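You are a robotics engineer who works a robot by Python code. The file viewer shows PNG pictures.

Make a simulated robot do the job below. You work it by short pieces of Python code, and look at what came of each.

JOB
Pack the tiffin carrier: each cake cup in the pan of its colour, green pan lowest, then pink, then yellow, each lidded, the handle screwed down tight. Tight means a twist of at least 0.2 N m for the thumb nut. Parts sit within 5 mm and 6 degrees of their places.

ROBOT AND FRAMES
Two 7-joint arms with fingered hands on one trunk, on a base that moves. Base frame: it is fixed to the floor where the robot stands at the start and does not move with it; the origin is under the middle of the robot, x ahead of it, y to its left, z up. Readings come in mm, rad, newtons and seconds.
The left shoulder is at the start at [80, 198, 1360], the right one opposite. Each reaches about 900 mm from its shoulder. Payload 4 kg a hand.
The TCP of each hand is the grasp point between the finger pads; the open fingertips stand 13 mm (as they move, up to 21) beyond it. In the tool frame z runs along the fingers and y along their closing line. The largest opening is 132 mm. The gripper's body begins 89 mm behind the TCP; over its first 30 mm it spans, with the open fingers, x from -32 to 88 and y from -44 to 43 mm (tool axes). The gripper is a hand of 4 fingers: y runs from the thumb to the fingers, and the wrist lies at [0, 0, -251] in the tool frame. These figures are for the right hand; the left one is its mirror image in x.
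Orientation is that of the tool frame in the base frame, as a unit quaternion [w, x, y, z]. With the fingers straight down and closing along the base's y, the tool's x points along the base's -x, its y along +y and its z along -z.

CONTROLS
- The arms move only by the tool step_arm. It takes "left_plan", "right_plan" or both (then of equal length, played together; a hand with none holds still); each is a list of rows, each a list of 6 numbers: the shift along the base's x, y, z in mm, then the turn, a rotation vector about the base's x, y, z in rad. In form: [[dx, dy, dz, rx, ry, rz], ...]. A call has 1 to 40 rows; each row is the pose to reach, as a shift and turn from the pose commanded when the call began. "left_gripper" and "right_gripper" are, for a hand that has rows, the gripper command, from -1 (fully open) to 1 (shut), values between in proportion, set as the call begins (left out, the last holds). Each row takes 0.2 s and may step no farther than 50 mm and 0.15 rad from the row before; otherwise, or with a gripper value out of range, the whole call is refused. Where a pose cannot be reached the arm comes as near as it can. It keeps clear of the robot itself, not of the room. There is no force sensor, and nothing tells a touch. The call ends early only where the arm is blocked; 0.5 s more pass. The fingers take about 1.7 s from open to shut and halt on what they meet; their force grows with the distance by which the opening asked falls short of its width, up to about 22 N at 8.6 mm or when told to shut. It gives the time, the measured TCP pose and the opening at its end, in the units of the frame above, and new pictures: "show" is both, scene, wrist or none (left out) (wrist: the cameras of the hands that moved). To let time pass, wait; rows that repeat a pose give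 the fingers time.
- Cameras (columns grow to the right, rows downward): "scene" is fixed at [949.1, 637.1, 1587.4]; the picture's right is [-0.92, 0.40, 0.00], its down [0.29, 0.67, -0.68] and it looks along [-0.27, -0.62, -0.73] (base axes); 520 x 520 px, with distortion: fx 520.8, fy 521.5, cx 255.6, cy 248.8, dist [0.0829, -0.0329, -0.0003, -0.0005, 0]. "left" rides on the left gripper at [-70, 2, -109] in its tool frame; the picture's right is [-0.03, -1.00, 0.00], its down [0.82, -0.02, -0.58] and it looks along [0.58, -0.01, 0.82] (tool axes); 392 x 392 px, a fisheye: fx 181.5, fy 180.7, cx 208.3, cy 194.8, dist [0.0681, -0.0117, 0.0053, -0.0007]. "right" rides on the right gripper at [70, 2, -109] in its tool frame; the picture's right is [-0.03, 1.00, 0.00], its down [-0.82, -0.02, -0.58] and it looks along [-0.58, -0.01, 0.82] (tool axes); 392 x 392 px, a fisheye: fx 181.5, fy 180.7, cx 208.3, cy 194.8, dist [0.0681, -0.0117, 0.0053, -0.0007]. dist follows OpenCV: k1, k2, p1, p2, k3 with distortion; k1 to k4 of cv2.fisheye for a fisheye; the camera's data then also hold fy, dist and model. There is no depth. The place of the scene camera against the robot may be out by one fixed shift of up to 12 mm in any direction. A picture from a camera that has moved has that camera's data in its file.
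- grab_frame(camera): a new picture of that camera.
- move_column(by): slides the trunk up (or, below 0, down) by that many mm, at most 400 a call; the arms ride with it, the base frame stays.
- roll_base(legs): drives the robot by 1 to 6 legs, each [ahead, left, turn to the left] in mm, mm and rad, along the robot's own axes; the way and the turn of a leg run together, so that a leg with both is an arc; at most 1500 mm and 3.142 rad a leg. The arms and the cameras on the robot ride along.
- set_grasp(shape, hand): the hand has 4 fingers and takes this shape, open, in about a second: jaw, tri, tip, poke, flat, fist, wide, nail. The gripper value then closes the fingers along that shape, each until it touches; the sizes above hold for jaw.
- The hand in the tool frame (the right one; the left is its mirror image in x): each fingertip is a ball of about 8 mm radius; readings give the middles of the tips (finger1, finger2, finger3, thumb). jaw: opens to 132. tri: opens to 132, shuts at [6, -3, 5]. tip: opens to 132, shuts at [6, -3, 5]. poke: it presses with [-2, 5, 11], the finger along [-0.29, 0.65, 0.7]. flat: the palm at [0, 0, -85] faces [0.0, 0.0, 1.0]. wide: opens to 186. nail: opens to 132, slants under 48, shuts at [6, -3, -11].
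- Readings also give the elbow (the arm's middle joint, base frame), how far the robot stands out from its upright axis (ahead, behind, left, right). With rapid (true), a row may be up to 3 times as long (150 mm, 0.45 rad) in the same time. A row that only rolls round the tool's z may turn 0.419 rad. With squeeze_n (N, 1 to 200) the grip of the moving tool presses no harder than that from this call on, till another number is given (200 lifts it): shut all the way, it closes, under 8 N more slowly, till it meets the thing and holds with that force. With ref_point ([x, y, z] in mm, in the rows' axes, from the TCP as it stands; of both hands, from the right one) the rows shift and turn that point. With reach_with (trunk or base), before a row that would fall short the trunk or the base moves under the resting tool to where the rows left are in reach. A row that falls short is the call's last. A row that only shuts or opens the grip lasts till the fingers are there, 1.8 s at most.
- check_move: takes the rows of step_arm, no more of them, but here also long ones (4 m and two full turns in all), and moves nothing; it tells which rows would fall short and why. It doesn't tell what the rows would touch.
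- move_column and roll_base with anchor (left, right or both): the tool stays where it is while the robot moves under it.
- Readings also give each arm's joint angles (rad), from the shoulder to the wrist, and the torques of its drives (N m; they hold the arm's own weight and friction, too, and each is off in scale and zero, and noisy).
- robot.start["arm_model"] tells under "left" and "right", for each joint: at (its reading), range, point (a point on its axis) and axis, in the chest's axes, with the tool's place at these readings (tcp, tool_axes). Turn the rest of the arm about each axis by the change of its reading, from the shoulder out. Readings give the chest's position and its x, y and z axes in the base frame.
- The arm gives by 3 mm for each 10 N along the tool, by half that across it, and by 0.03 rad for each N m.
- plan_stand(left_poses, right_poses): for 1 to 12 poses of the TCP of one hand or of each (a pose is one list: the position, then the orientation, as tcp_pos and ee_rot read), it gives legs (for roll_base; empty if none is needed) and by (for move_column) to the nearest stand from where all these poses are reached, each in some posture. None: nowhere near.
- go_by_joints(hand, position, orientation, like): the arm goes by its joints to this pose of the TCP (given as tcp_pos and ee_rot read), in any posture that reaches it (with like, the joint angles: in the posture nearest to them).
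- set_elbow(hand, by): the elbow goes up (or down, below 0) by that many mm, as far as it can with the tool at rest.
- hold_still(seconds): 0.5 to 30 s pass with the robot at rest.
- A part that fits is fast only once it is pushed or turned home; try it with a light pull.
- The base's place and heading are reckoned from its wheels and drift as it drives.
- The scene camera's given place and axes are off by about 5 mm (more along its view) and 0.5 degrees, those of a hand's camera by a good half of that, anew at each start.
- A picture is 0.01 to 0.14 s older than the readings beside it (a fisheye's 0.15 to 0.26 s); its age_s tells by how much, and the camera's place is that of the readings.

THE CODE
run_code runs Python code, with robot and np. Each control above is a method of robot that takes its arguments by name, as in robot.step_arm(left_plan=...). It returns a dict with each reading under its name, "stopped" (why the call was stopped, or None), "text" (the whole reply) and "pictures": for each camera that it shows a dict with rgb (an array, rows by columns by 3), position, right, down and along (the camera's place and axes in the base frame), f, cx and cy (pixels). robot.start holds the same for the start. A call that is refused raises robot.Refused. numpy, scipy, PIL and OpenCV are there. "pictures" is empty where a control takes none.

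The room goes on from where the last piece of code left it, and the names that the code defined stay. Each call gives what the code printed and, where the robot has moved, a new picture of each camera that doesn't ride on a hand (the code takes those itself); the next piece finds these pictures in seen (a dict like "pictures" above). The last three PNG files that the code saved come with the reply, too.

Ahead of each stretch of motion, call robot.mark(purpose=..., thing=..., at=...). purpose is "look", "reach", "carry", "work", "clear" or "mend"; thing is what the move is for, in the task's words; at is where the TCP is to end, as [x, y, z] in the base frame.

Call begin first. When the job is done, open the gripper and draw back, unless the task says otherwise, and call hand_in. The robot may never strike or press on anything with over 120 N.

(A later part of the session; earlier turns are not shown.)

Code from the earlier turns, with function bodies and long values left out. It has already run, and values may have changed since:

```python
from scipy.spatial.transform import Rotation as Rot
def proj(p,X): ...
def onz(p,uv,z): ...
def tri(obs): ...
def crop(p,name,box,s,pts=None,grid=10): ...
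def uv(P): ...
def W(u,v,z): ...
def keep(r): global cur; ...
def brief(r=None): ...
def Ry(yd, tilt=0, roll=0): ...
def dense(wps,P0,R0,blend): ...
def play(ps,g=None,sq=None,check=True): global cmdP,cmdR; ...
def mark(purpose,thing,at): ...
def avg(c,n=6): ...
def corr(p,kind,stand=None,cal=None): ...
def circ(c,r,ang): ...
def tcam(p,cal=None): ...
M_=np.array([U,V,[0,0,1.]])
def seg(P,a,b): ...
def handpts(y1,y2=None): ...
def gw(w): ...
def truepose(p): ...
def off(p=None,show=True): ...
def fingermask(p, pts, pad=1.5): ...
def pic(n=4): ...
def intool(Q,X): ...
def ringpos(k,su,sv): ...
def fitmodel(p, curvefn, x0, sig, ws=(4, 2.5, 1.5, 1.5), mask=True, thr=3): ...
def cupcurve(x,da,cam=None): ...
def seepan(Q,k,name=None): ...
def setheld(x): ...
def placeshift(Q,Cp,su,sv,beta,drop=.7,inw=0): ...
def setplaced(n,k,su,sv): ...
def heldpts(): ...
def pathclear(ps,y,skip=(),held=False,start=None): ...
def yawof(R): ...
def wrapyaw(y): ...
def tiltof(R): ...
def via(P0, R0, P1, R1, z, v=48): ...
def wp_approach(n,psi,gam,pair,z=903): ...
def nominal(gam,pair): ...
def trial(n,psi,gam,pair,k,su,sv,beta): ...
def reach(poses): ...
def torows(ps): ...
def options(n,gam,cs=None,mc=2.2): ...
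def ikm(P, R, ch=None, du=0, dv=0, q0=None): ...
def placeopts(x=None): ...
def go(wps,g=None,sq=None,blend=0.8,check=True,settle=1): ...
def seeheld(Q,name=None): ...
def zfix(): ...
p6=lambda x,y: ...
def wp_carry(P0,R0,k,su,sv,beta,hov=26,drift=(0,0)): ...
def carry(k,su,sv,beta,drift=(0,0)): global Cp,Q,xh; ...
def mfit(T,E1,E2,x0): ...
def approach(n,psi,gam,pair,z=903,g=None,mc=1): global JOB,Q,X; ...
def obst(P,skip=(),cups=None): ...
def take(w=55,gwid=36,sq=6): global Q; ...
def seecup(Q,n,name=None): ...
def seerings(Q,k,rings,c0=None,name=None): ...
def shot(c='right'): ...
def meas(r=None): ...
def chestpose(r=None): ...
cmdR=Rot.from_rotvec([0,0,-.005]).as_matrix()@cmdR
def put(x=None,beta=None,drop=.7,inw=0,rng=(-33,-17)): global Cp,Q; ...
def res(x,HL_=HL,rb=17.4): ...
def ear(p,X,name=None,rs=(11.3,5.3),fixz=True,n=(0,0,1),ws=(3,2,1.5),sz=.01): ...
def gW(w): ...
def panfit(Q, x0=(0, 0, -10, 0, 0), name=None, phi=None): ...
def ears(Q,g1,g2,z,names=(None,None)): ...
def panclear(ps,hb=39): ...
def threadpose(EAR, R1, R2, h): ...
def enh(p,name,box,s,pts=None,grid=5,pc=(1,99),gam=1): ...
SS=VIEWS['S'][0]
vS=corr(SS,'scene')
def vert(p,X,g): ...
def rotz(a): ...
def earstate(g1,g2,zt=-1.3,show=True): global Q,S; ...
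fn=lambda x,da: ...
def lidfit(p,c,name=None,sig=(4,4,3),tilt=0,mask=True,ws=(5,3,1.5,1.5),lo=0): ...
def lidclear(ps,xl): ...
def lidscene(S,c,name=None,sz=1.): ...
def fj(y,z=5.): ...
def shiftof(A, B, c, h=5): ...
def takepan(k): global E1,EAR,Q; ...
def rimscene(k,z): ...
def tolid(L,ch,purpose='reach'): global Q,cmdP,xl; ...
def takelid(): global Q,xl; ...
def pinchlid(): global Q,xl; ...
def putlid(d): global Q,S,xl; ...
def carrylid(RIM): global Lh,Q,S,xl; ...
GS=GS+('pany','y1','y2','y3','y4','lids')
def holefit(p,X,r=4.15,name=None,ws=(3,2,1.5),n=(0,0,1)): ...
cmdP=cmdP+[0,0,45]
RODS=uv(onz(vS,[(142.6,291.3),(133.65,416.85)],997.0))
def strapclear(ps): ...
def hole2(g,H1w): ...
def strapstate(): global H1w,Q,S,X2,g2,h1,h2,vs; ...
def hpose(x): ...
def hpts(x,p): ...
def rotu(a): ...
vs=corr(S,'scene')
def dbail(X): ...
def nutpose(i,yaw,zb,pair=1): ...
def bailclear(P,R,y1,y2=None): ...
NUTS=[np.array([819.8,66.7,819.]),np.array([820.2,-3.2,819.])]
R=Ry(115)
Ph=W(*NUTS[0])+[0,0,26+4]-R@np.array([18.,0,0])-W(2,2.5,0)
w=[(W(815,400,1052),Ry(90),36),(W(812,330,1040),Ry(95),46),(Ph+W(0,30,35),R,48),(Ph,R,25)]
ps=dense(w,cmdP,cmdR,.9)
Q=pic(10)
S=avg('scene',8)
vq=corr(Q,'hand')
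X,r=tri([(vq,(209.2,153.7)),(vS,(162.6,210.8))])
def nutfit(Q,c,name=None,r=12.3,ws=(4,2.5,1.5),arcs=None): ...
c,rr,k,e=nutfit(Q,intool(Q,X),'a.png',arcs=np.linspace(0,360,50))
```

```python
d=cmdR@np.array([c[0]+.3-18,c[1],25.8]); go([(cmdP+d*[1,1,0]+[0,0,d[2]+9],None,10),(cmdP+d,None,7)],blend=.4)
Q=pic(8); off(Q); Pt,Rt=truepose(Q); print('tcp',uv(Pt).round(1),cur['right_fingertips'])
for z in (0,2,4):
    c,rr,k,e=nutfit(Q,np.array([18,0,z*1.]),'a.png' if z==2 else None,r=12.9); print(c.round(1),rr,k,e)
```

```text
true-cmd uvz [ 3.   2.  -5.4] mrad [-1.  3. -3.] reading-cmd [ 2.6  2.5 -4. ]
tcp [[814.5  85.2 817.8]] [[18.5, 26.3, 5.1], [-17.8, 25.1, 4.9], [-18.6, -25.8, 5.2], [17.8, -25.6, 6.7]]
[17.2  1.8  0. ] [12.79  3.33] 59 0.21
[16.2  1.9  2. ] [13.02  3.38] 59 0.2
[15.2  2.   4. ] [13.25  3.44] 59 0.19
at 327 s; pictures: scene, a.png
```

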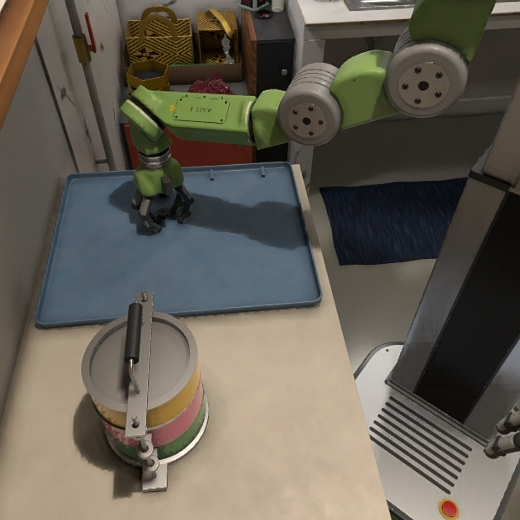

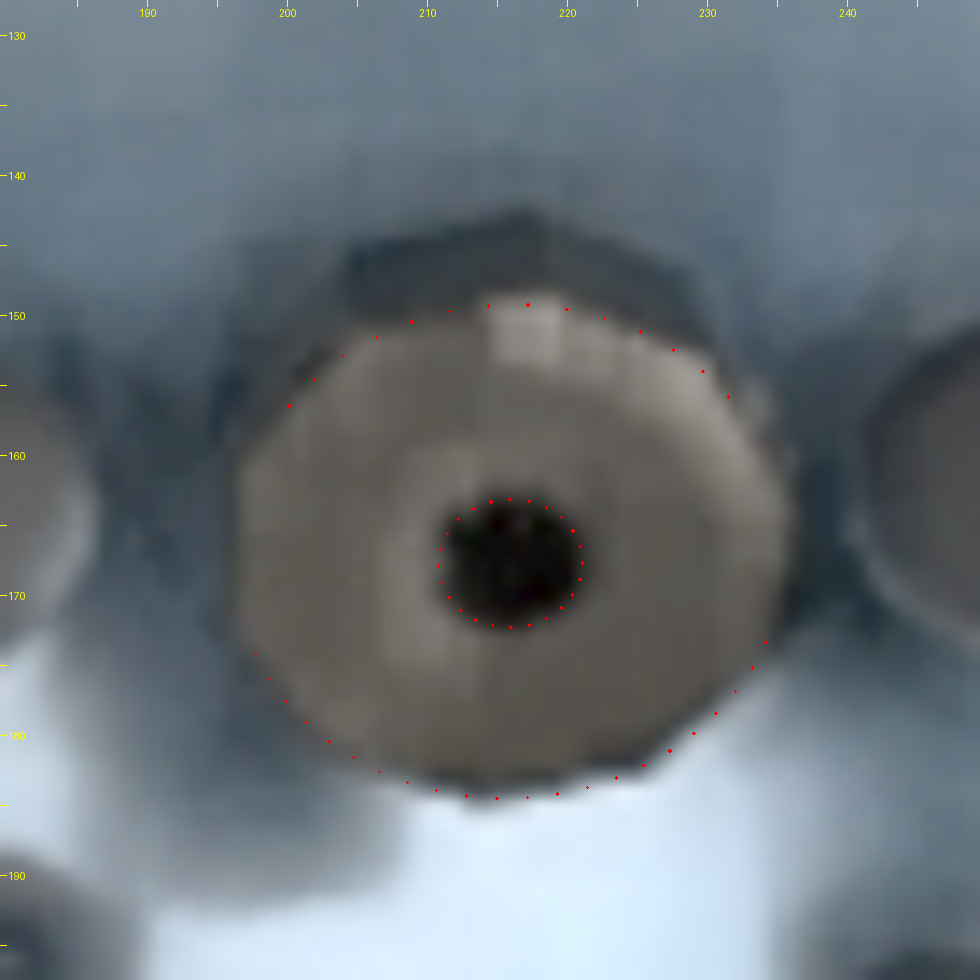

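```python
d=cmdR@np.array([-1.2,1.5,0]); play([(cmdP+d,cmdR)]*4,gW(18.5),200,False); tp=np.array(cur['right_fingertips']); print(tp.tolist())
if tp[0,1]-tp[3,1]>39: keep(robot.hold_still(seconds=0.5)); tp=np.array(cur['right_fingertips']); print(tp.tolist())
mark('carry','thumb nut',W(816,630,1008)); go([(cmdP+[0,0,16],None,8)],blend=.5,settle=0); print(cur['right_fingertips'])
Q=pic(8); c,rr,k,e=nutfit(Q,np.array([18,0,1.]),'a.png',r=12.9); print(c.round(1),rr,k,e)
```

```text
[[18.4, 17.9, 5.2], [-18.0, 7.1, 0.0], [-18.4, -5.8, 0.9], [18.3, -16.7, 5.3]]
[[18.2, 19.2, 5.3], [-17.9, 15.5, 3.6], [-17.6, -14.0, 4.3], [17.7, -18.0, 6.2]]
[18.4  1.5  1. ] [12.99  3.45] 60 0.25
at 329 s; pictures: scene, a.png
```

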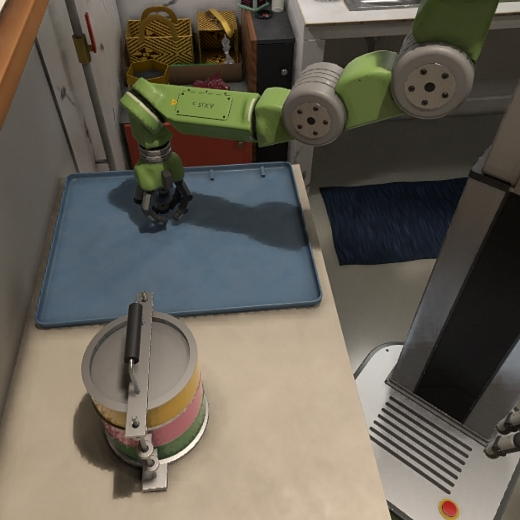

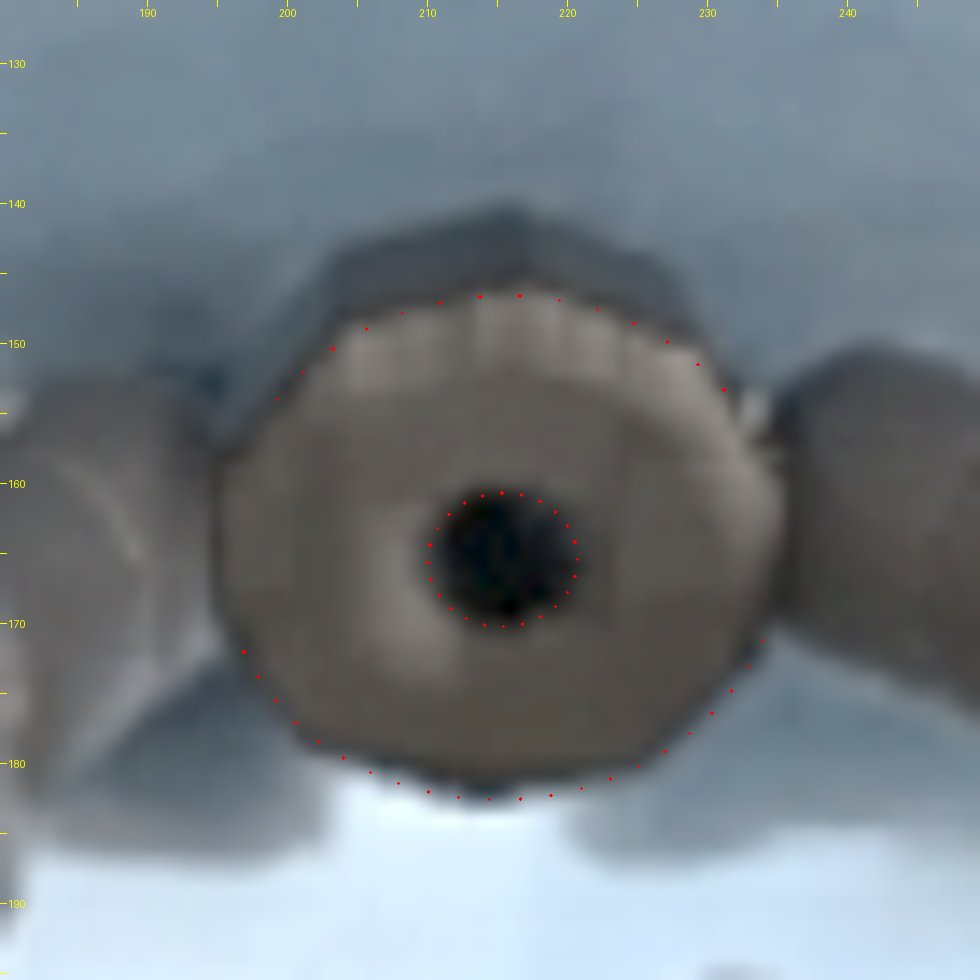

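```python
NC=c.copy(); R=Ry(150); Ph=W(RODS[1][0],RODS[1][1],997+5+11.3+4)-R@(NC+[21,0,0])-W(2,2.5,0)
w=[(W(808,200,930),Ry(120),46),(W(797,370,1070),Ry(130),46),(W(790,560,1072),Ry(145),44),(Ph+[0,0,22],R,36),(Ph,R,16)]
ps=dense(w,cmdP,cmdR,.9); print(len(ps),min(bailclear(a-[0,0,4],b,18,15) for a,b in ps),pathclear(ps,18,GS+('handle','nuts')),uv(Ph))
go(w,blend=.9); brief(); print(cur['right_fingertips'])
Q=pic(10); off(Q); vq=corr(Q,'hand'); c,rr,k,e=nutfit(Q,NC,None,r=12.9); print(c.round(1),rr,k,e)
enh(Q,'a.png',(175,100,255,190),12,proj(vq,[W(*RODS[1])]),5,(0,99),.7); crop(Q,'b.png',(0,0,392,392),2.4,None,20)
```

```text
17 9.9 [(20.9, 'rods', 16), (23.5, 'rods', 16), (26.5, 'rods', 15)] [[ 781.    633.13 1018.3 ]]
t 333.8 stop None uvz [ 783.5  638.6 1013.1] yaw 150.1 zax [-0. -0. -1.] w 19.6 chest 1407.9 q [ 0.06  0.34  0.86  0.64  2.29  2.32 -1.15]
[[18.2, 19.2, 5.3], [-18.3, 11.9, 3.4], [-18.5, -11.6, 3.0], [17.4, -16.8, 4.9]]
  true-cmd uvz [ 1.   3.9 -5.6] mrad [-1.  2. -0.] reading-cmd [ 0.6  2.5 -5.2]
[19.   0.9  1. ] [13.27  3.6 ] 58 0.23
at 334 s; pictures: scene, a.png, b.png
```

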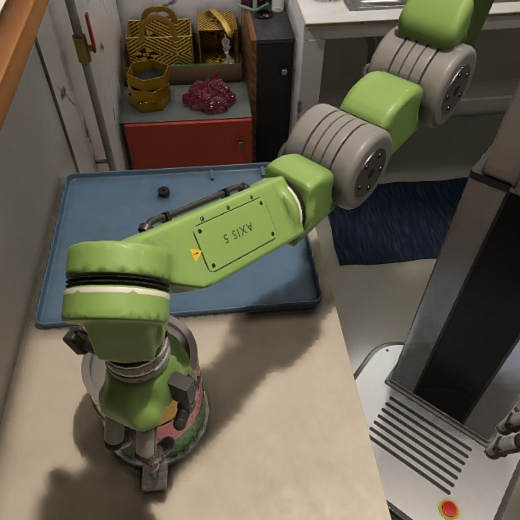

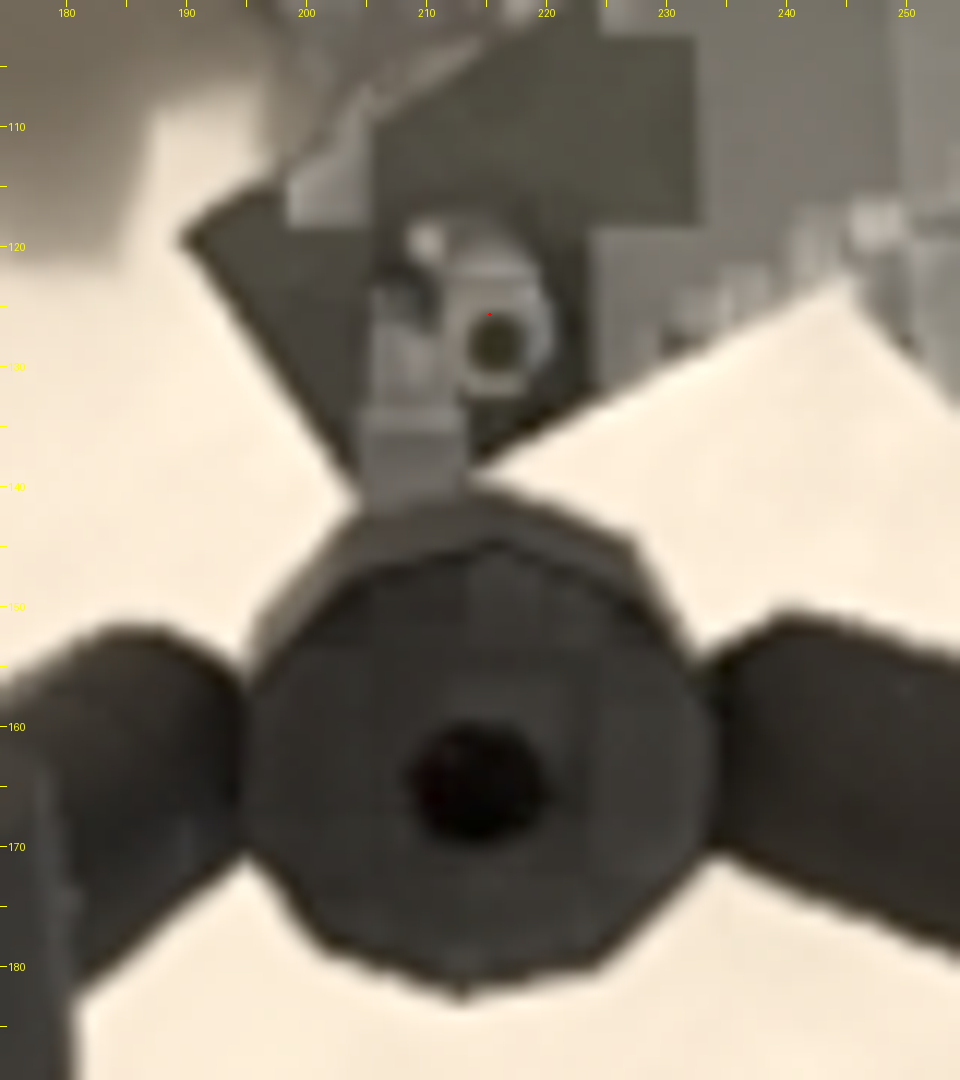

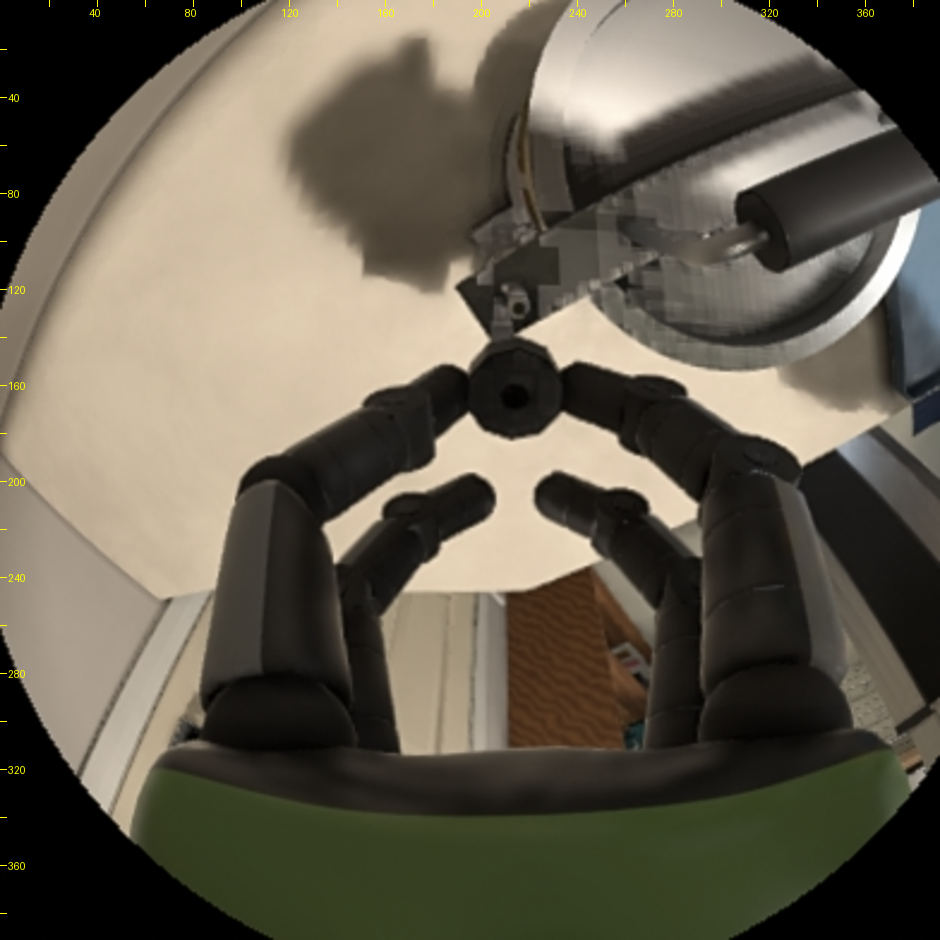

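```python
T=tcam(Q); Pt,Rt=truepose(Q)
def nutpts(x,ks,bottom=False,Rn=13.25,Hn=11.2):
    a=x[5]+np.radians(36)*np.array(ks); R=Rot.from_rotvec([x[3],x[4],0]).as_matrix()
    return x[:3]+np.c_[Rn*np.cos(a),Rn*np.sin(a),np.full(len(a),Hn*bottom)]@R.T
def nutcurve(x,da,Rn=13.25,Hn=11.2,bot=True):
    out=[]; t=np.linspace(.2,.8,4)[:,None]+da
    for b,ks in ((False,range(10)),(True,range(10) if bot else [])):
        for k in ks:
            am=x[5]+np.radians(36*k+18); am0=np.round(am/np.radians(18))
            A,B=nutpts(x,[k,k+1],b,Rn,Hn); out.append((b,k,A+(B-A)*t))
    return out
def nutpose6(Q,x0,name=None,sig=(2,2,1.5,.08,.1,.2),Rn=13.25,Hn=11.2,ws=(3,2,1.5),skip=65):
    T=tcam(Q); x0=np.array(x0,float); mid=lambda k:(np.degrees(x0[5])+36*k+18+180)%360-180
    sel=[(b,k) for b in (False,True) for k in range(10) if (abs(mid(k))<60 if b else not skip<abs(mid(k))<180-skip)]
    def fn(x,da): return np.concatenate([p for b,k,p in nutcurve(x,da,Rn,Hn) if (b,k) in sel])
    x,k,e,cv=fitmodel(T,fn,x0,sig,ws=ws,mask=False,thr=1.5)
    if name: m=cv.mean(0).astype(int); enh(Q,name,(m[0]-35,m[1]-35,m[0]+35,m[1]+35),14,cv,5,(0,99),.6)
    return x,k,e
xn,k,e=nutpose6(Q,[19,.9,1,0,-.05,.06],'a.png'); print(xn.round(2),k,e)
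Rn_=Rot.from_rotvec([xn[3],xn[4],0]).as_matrix(); bore=xn[:3]+Rn_@[0,0,11.2]; print('bore bottom',bore.round(1),'hole px',proj(T,xn[:3]).round(1))
Xr,r=tri([(vq,(215.9,128.0)),(vS,(133.65,416.85))]); tip=intool(Q,Xr); print('tip',uv(Xr).round(1),np.round(r,1),tip.round(1),intool(Q,onz(vq,[(215.9,128.0)],997)[0]).round(1))
```

```text
[19.95  0.83 -0.56  0.01 -0.07  0.12] 46 0.1
bore bottom [19.2  0.7 10.6] hole px [[214.4 164.4]]
tip [[815.6 615.2 998.8]] [[-0.7 -0.3]
 [ 0.3 -0.3]] [40.   2.1 13.9] [39.3  2.6 15.7]
at 334 s; pictures: a.png
```

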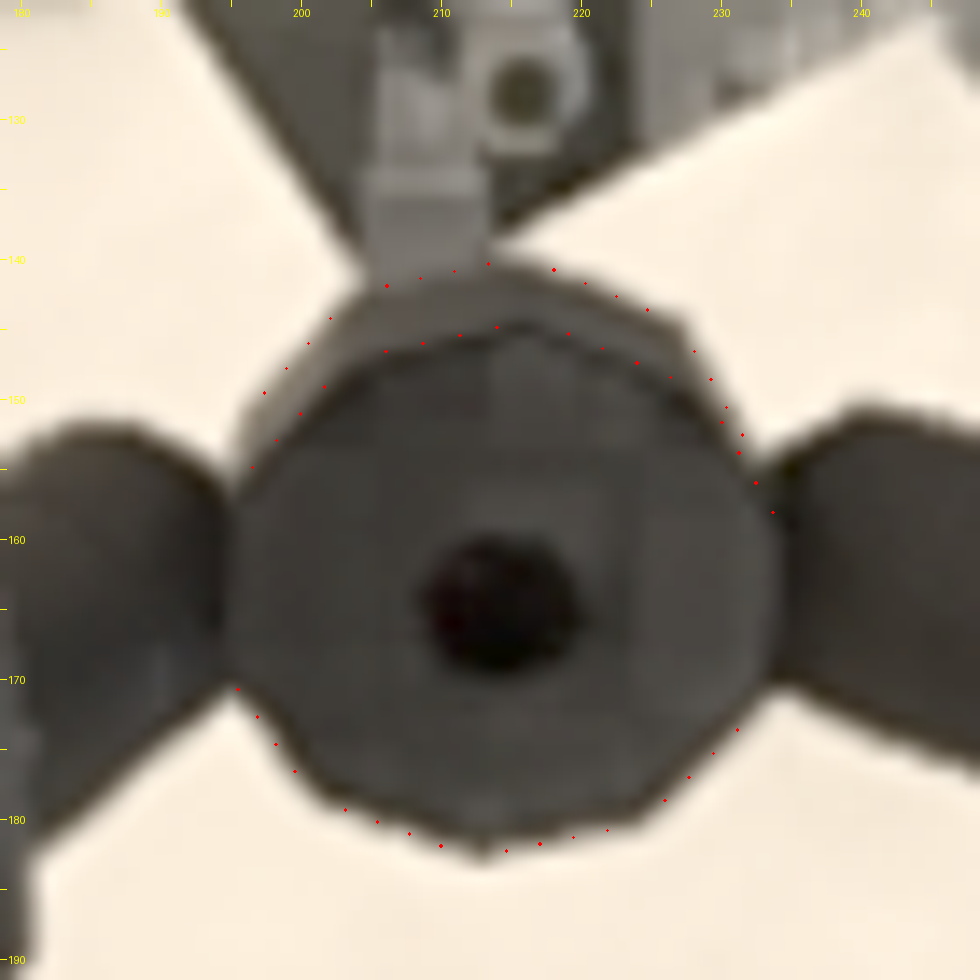

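```python
Qa=Q; bore=np.array([18.8,.7,11.5]); tipw=Pt+Rt@np.array([39.6,2.3,14.9])
def rotax(ax,a): return Rot.from_rotvec(np.array(ax)*a).as_matrix()
dR=rotax(Rt[:,1],.06); Pn=tipw+[0,0,2.]-dR@Rt@bore; print(uv(Pn-Pt).round(1))
mark('work','thumb nut',cmdP+(Pn-Pt)-[0,0,4]); go([(cmdP+(Pn-Pt)*.5+[0,0,1.5],rotax(Rt[:,1],.03)@cmdR,8),(cmdP+(Pn-Pt),dR@cmdR,6)],blend=.5)
Q=pic(10); off(Q); P2,R2=truepose(Q); print('bore - tip by pose',uv(P2+R2@bore-tipw).round(1))
xn2,k,e=nutpose6(Q,xn,None); print(xn2.round(2),k,e)
enh(Qa,'a.png',(180,75,300,150),9,None,5,(0,99),.7); enh(Q,'b.png',(175,100,295,190),9,None,5,(0,99),.7)
```

```text
[[ 16.6 -11.5  -2.6]]
  true-cmd uvz [ 3.3  3.3 -5.8] mrad [-1.  0. -0.] reading-cmd [ 4.4  1.8 -5.9]
bore - tip by pose [[ 2.3 -0.5  1.8]]
[20.47  0.9  -1.02 -0.   -0.1   0.1 ] 40 0.11
at 335 s; pictures: scene, a.png, b.png
```

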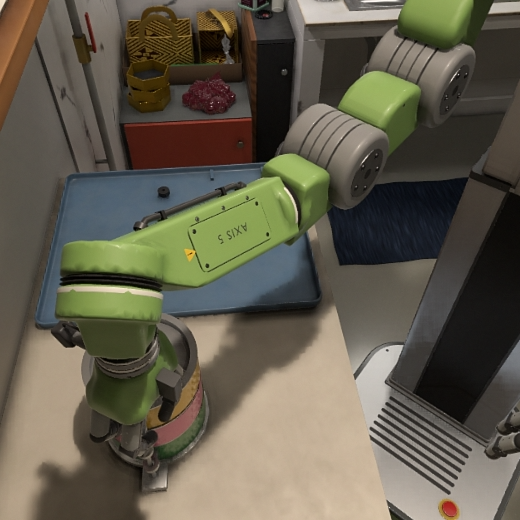

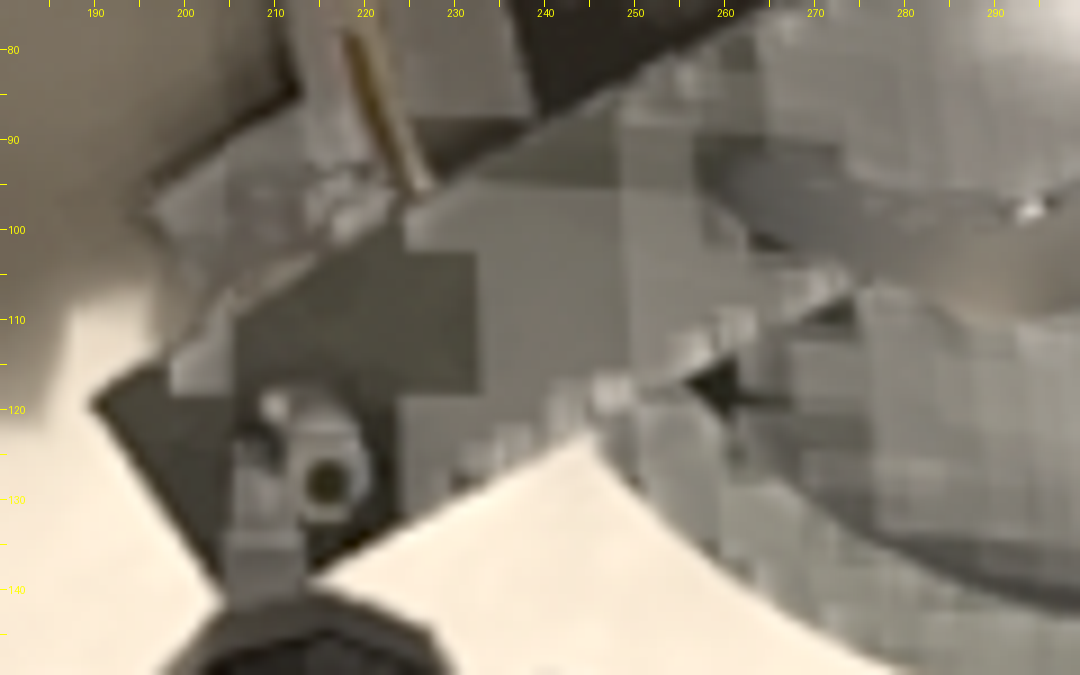

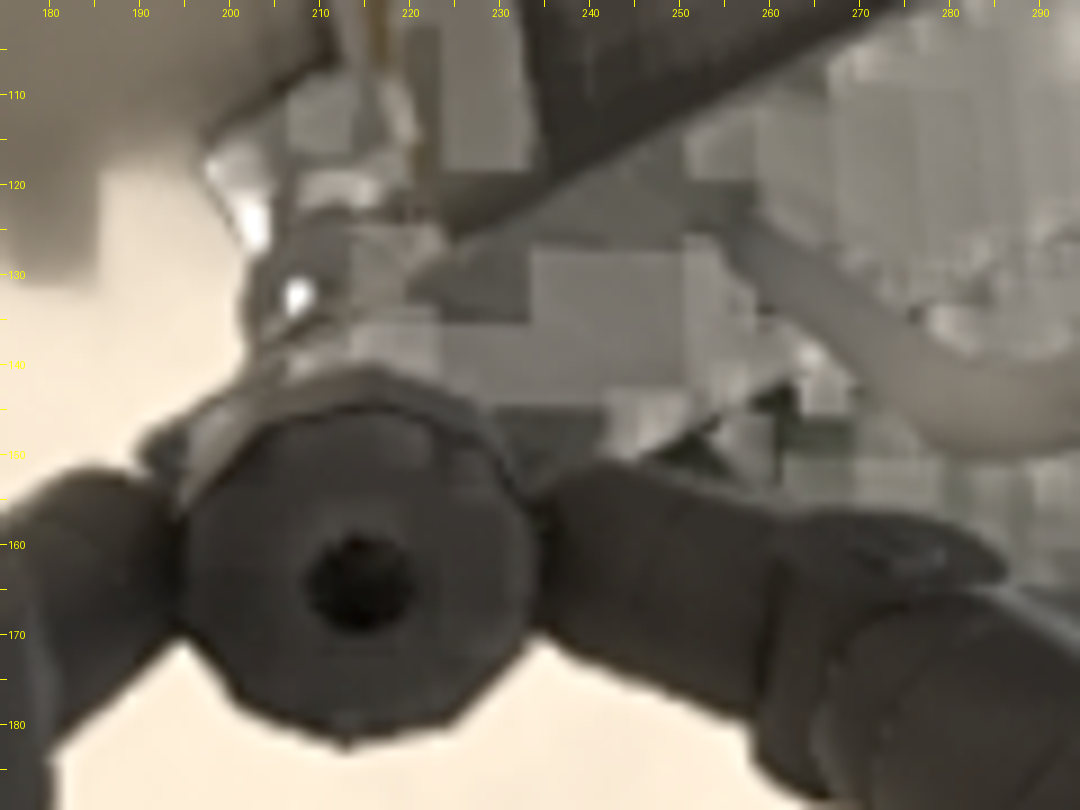

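```python
va,vb=corr(Qa,'hand'),corr(Q,'hand')
Xa=onz(va,[(189.2,119.2)],980.5)[0]; Xb=onz(vb,[(189.3,149.5)],980.5)[0]; print('corner b-a',uv(Xb-Xa).round(1))
def lidarc(Qx,name=None):
    v_=corr(Qx,'hand'); an=np.linspace(0,2*np.pi,160,endpoint=False); c0=W(817.5,521,975)
    pts=np.concatenate([circ(c0,r,an) for r in (76.2,65.7)]); q=proj(v_,pts); Xm=uv(pts)
    ok=(np.hypot(q[:,0]-200,q[:,1]-196)<190)&(abs(Xm[:,0]-816.5)>16)&~fingermask(Qx,q)
    fn=lambda x,da: np.concatenate([circ(x,r,an+da) for r in (76.2,65.7)])[ok]
    x,k,e,cv=fitmodel(v_,fn,c0,[4,4,2],ws=(4,2.5,1.5,1.5),mask=False)
    if name: crop(Qx,name,(170,0,392,230),4.5,cv,20)
    return x,k,e
La,ka,ea=lidarc(Qa,'a.png'); Lb,kb,eb=lidarc(Q,'b.png'); print(uv(La).round(1),ka,ea,uv(Lb).round(1),kb,eb,'b-a',uv(Lb-La).round(1))
```

```text
corner b-a [[0.6 0.4 0. ]]
[[816.2 521.4 974.6]] 128 0.2 [[816.5 522.4 974.1]] 116 0.19 b-a [[ 0.3  1.  -0.5]]
at 335 s; pictures: a.png, b.png
```

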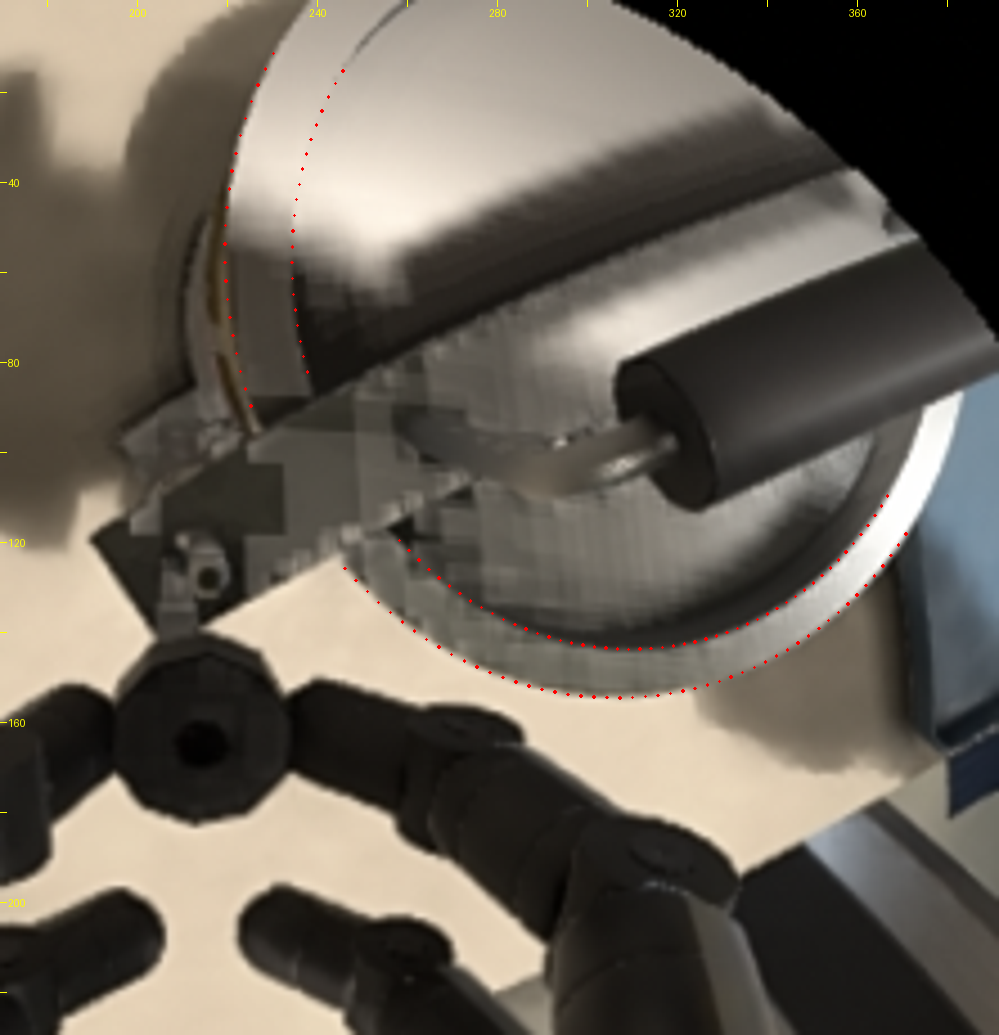

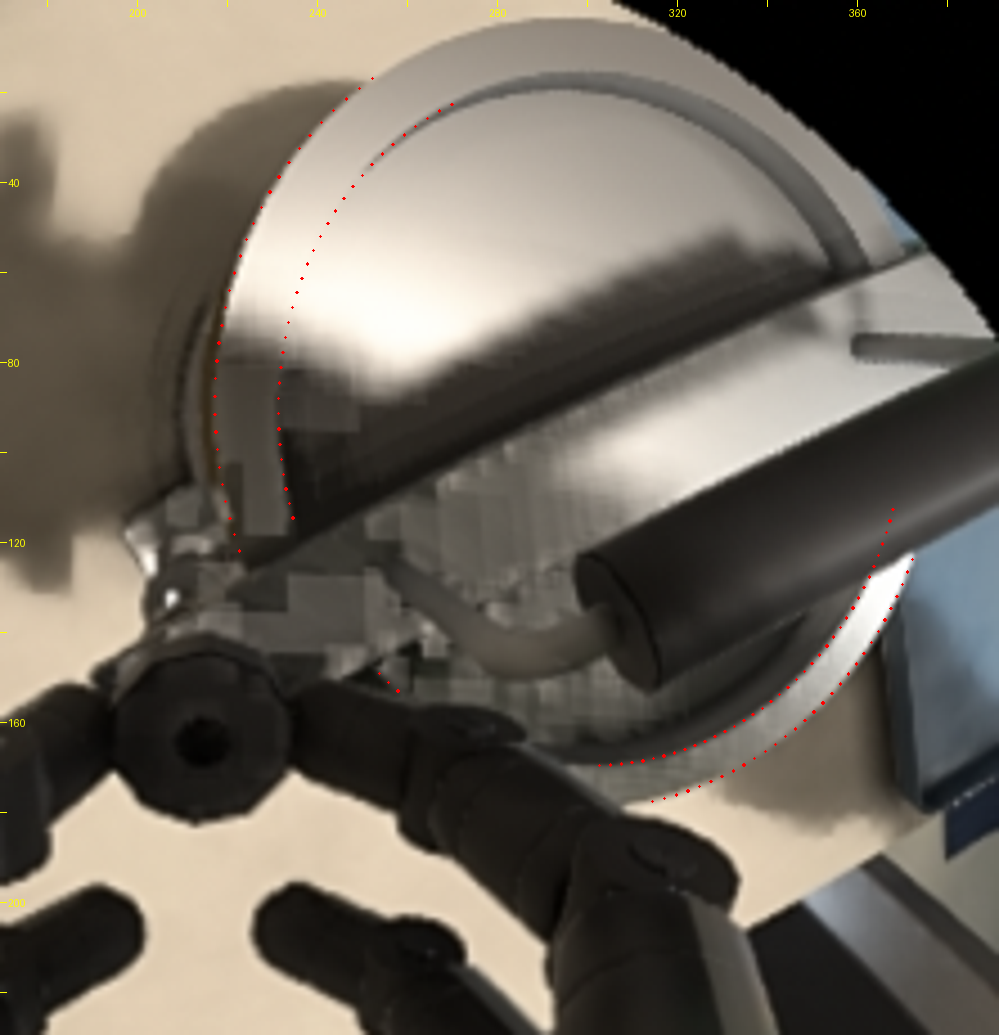

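```python
tipw=tipw+W(-.2,.2,-.8); Lref=La.copy()
def nutstate(name='a.png'):
    global Q,xn,Lb,P2,R2
    Q=pic(8); off(Q); P2,R2=truepose(Q); xn,k,e=nutpose6(Q,xn,name); Lb,kb,eb=lidarc(Q); d=Lb-Lref
    top=P2+R2@xn[:3]-d; Rn_=R2@Rot.from_rotvec([xn[3],xn[4],0]).as_matrix()
    print('nut in tool',xn.round(2),k,e,'| frame',uv(d)[0].round(1),eb,'| top - tip',uv(top-tipw)[0].round(1),'bottom - tip',uv(top+Rn_@[0,0,11.2]-tipw)[0].round(1),'axis',uv(-Rn_[:,2])[0].round(3),cur['right_fingertips'],cur['right_joint torques'][6])
xn=xn2; s=W(-1.9,1.1,0); go([(cmdP+s-[0,0,.5],None,3),(cmdP+s-[0,0,5.5],None,3)],blend=.3); nutstate()
```

```text
true-cmd uvz [ 2.1  4.  -4.7] mrad [-0.  2.  2.] reading-cmd [ 2.2  3.5 -4.4]
nut in tool [21.2   1.12 -0.98 -0.03 -0.29  0.07] 47 0.17 | frame [-0.1  1.4  0.6] 0.19 | top - tip [ 0.7 -1.6 10.2] bottom - tip [-1.6 -0.6 -0.7] axis [ 0.21 -0.09  0.97] [[18.3, 19.3, 5.8], [-17.4, 14.7, 4.0], [-17.9, -13.2, 4.3], [18.0, -17.9, 5.6]] -0.11
at 336 s; pictures: scene, a.png
```

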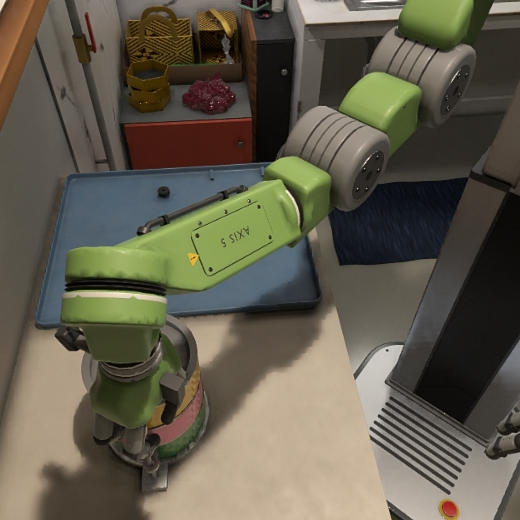

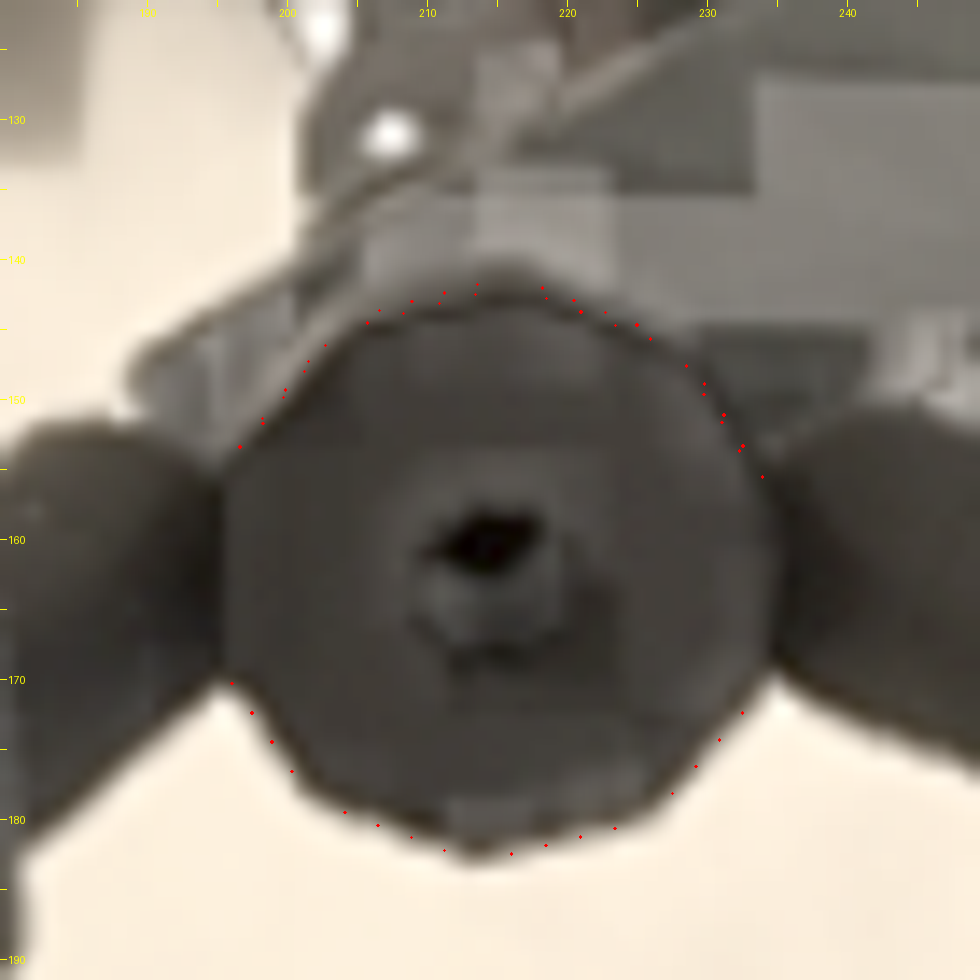

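```python
Q=pic(16); T=tcam(Q); d=Lb-Lref; tt=R2.T@(tipw+d-P2); print('tip in tool',tt.round(1),proj(T,tt).round(1))
an=np.linspace(0,6.28,40)
enh(Q,'a.png',(200,148,230,178),30,proj(T,np.r_[circ(tt,2,an)]),2,(0,99),.8)
S=avg('scene',10); enh(S,'b.png',(105,395,170,460),14,proj(corr(S,'scene'),[W(*RODS[1])]),5,(0,99),.6)
```

```text
tip in tool [19.2  0.1  9.1] [[212.9 159.3]]
scene frame noise 1.0938622798850544 [[949.1, 637.2, 1587.4], [949.1, 637.2, 1587.4]]
at 336 s; pictures: a.png, b.png
```

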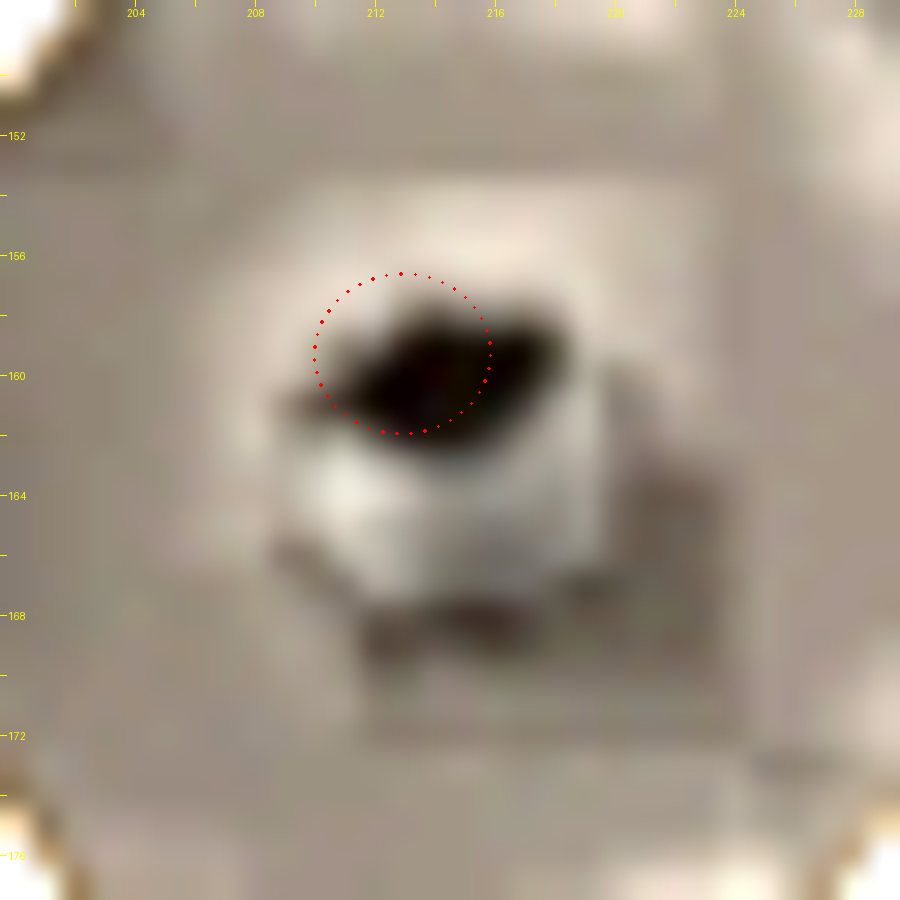

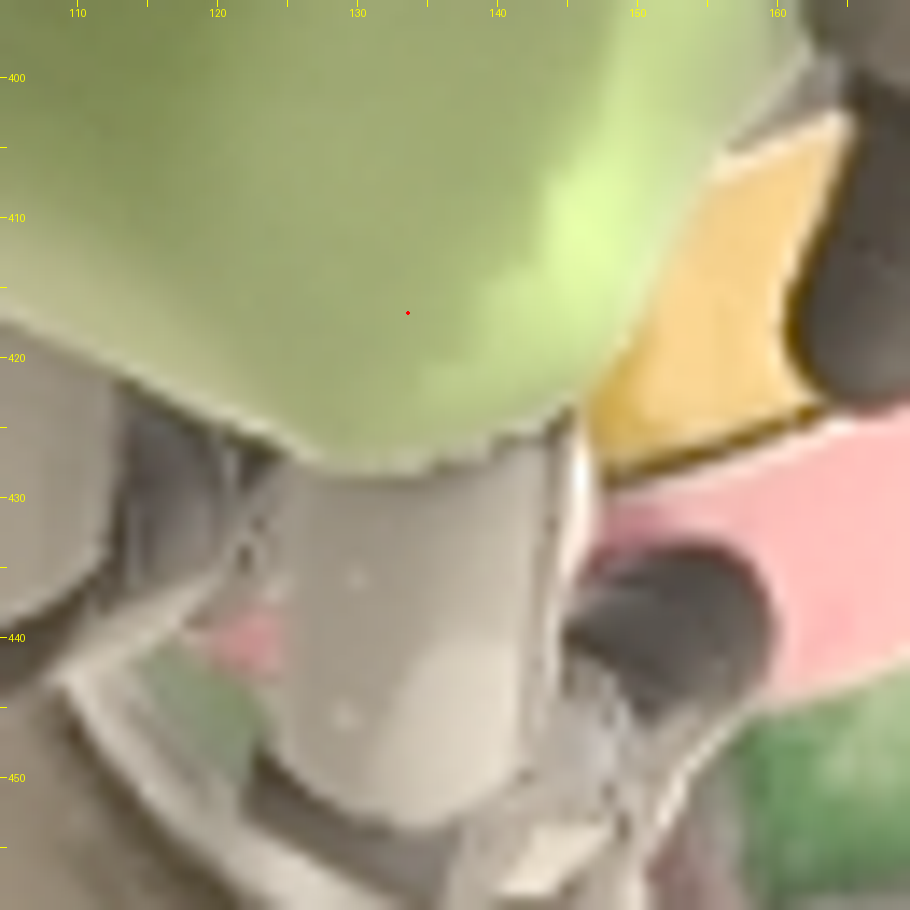

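```python
s=-1.0*W(np.cos(np.radians(-30)),np.sin(np.radians(-30)),0); go([(cmdP+s-[0,0,1.],None,3)],blend=.3); nutstate()
```

```text
true-cmd uvz [ 1.7  3.5 -5.1] mrad [-1.  2. -1.] reading-cmd [ 1.3  2.7 -5.9]
nut in tool [20.79  1.15 -0.83 -0.01 -0.31  0.1 ] 45 0.16 | frame [-0.3  0.8  0.4] 0.2 | top - tip [-0.7 -0.7  8.8] bottom - tip [-3.2  0.5 -2. ] axis [ 0.22 -0.11  0.97] [[18.2, 18.7, 4.9], [-17.4, 14.7, 4.0], [-17.9, -13.2, 4.3], [18.3, -18.0, 5.0]] -0.17
at 337 s; pictures: scene, a.png
```

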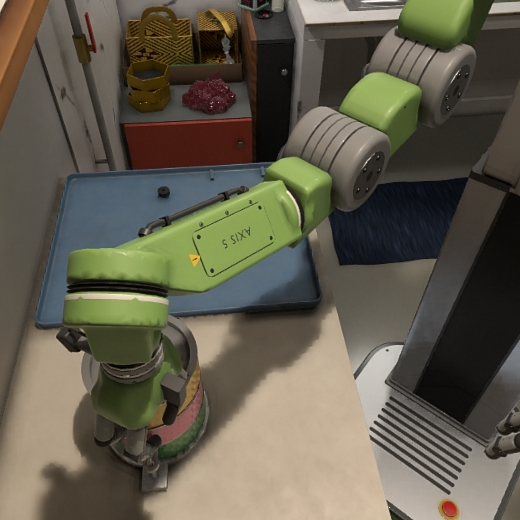

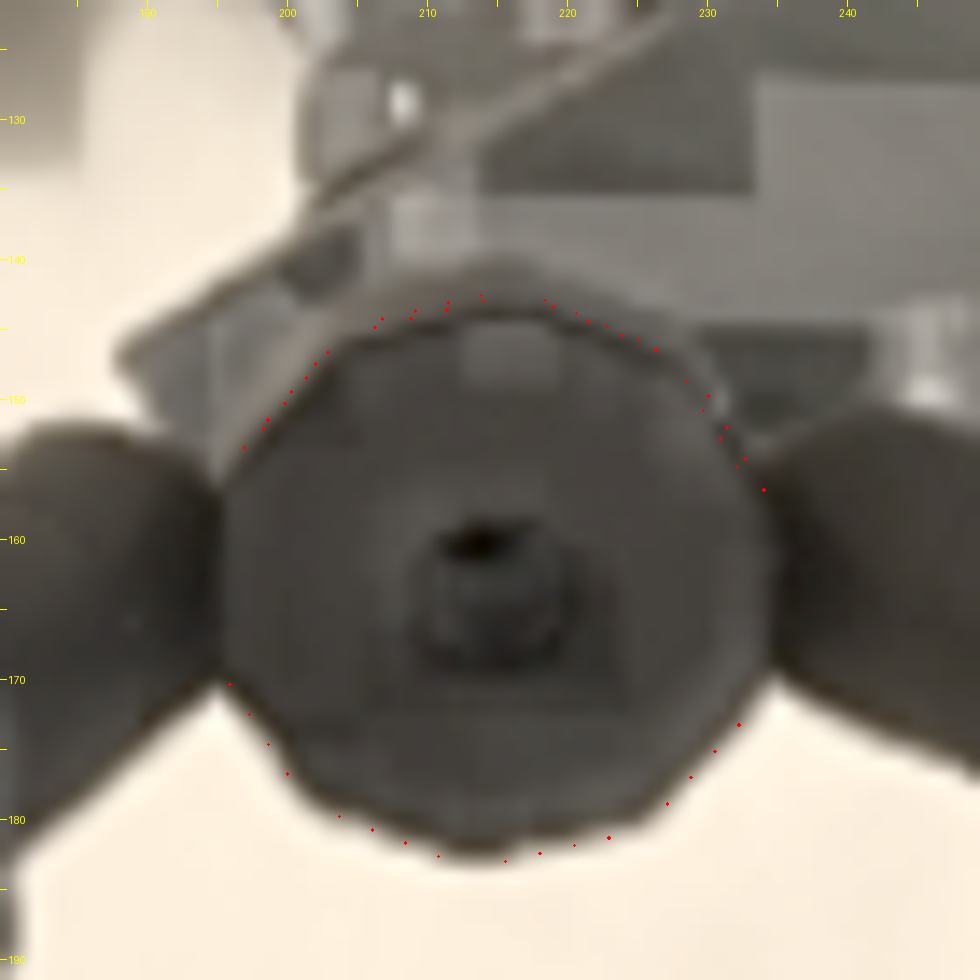

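```python
xn[4]=-.09; xn[0]=20.2; go([(cmdP+s*.5-[0,0,2.5],None,3)],blend=.3); nutstate()
```

```text
true-cmd uvz [ 2.2  3.2 -5.3] mrad [-1.  2.  1.] reading-cmd [ 3.2  1.5 -4.6]
nut in tool [20.69  1.02 -0.34 -0.   -0.31  0.11] 40 0.14 | frame [ 0.1  0.8 -0.5] 0.19 | top - tip [-1.  -0.7  6.5] bottom - tip [-3.4  0.6 -4.3] axis [ 0.21 -0.12  0.97] [[18.3, 19.8, 5.0], [-18.0, 18.3, 4.2], [-17.8, -16.8, 3.9], [17.1, -18.2, 6.2]] -0.16
at 338 s; pictures: scene, a.png
```

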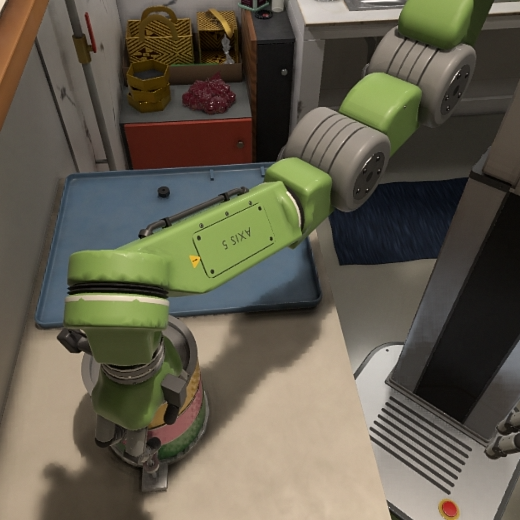

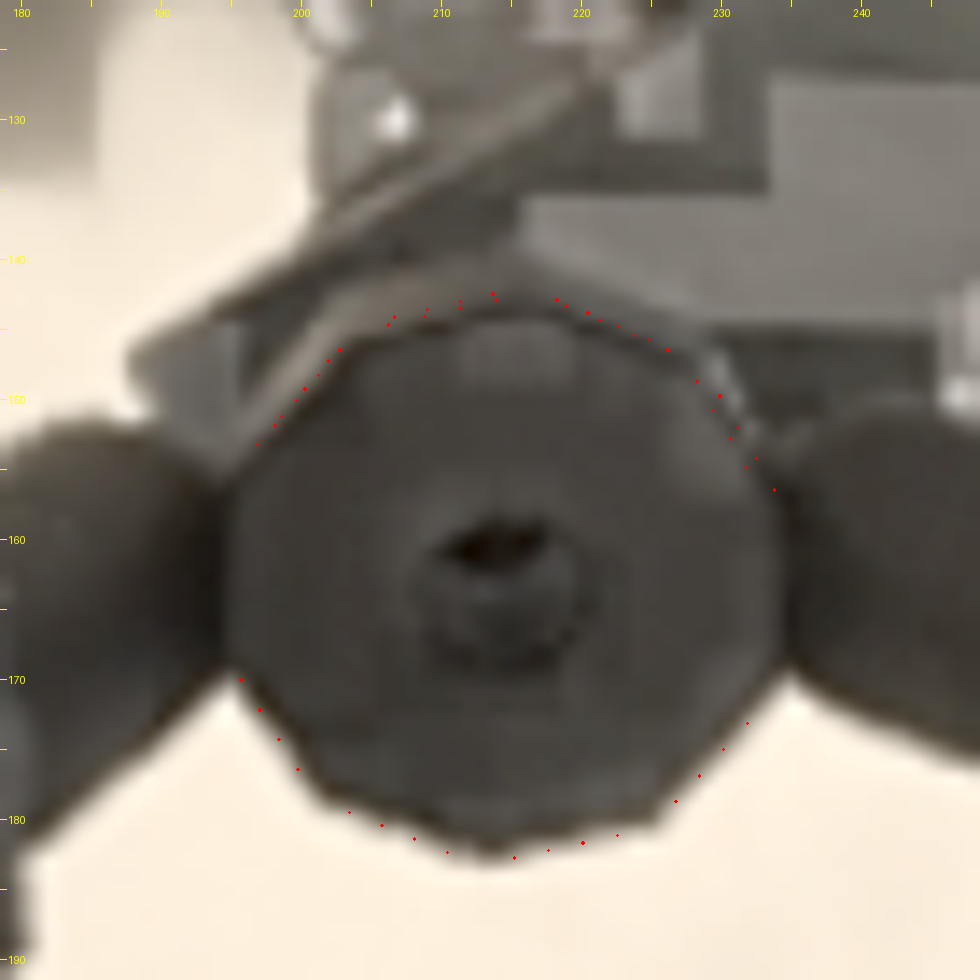

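```python
def nutstate(name='a.png'):
    global Q,NC,Lb,P2,R2
    Q=pic(8); off(Q); P2,R2=truepose(Q); x,k,e=nutpose6(Q,np.r_[xn[:3],0,-.07,xn[5]],name,sig=(2,2,1.5,.01,.01,.2),ws=(2.5,1.5,1.2)); Lb,kb,eb=lidarc(Q); d=Lb-Lref
    top=P2+R2@x[:3]-d
    print('nut in tool',x.round(2),k,e,'| frame',uv(d)[0].round(1),eb,'| top - tip',uv(top-tipw)[0].round(1),'tcp',uv(P2-d)[0].round(1),cur['right_fingertips'],cur['right_joint torques'])
    return x
go([(cmdP-[0,0,3.5],None,3)],blend=.3); x=nutstate()
```

```text
true-cmd uvz [ 2.8  3.2 -5.9] mrad [1. 2. 2.] reading-cmd [ 3.   2.7 -5.5]
nut in tool [21.39  0.8  -2.95  0.   -0.07  0.11] 42 0.24 | frame [ 0.9  0.5 -1. ] 0.11 | top - tip [-0.6 -0.5  5.5] tcp [796.4 626.1 998.3] [[18.3, 19.8, 5.0], [-18.0, 17.1, 3.9], [-17.3, -15.2, 4.2], [17.1, -18.2, 6.2]] [-0.46, 15.4, 17.87, 7.28, 0.03, -0.12, -0.16]
at 340 s; pictures: scene, a.png
```

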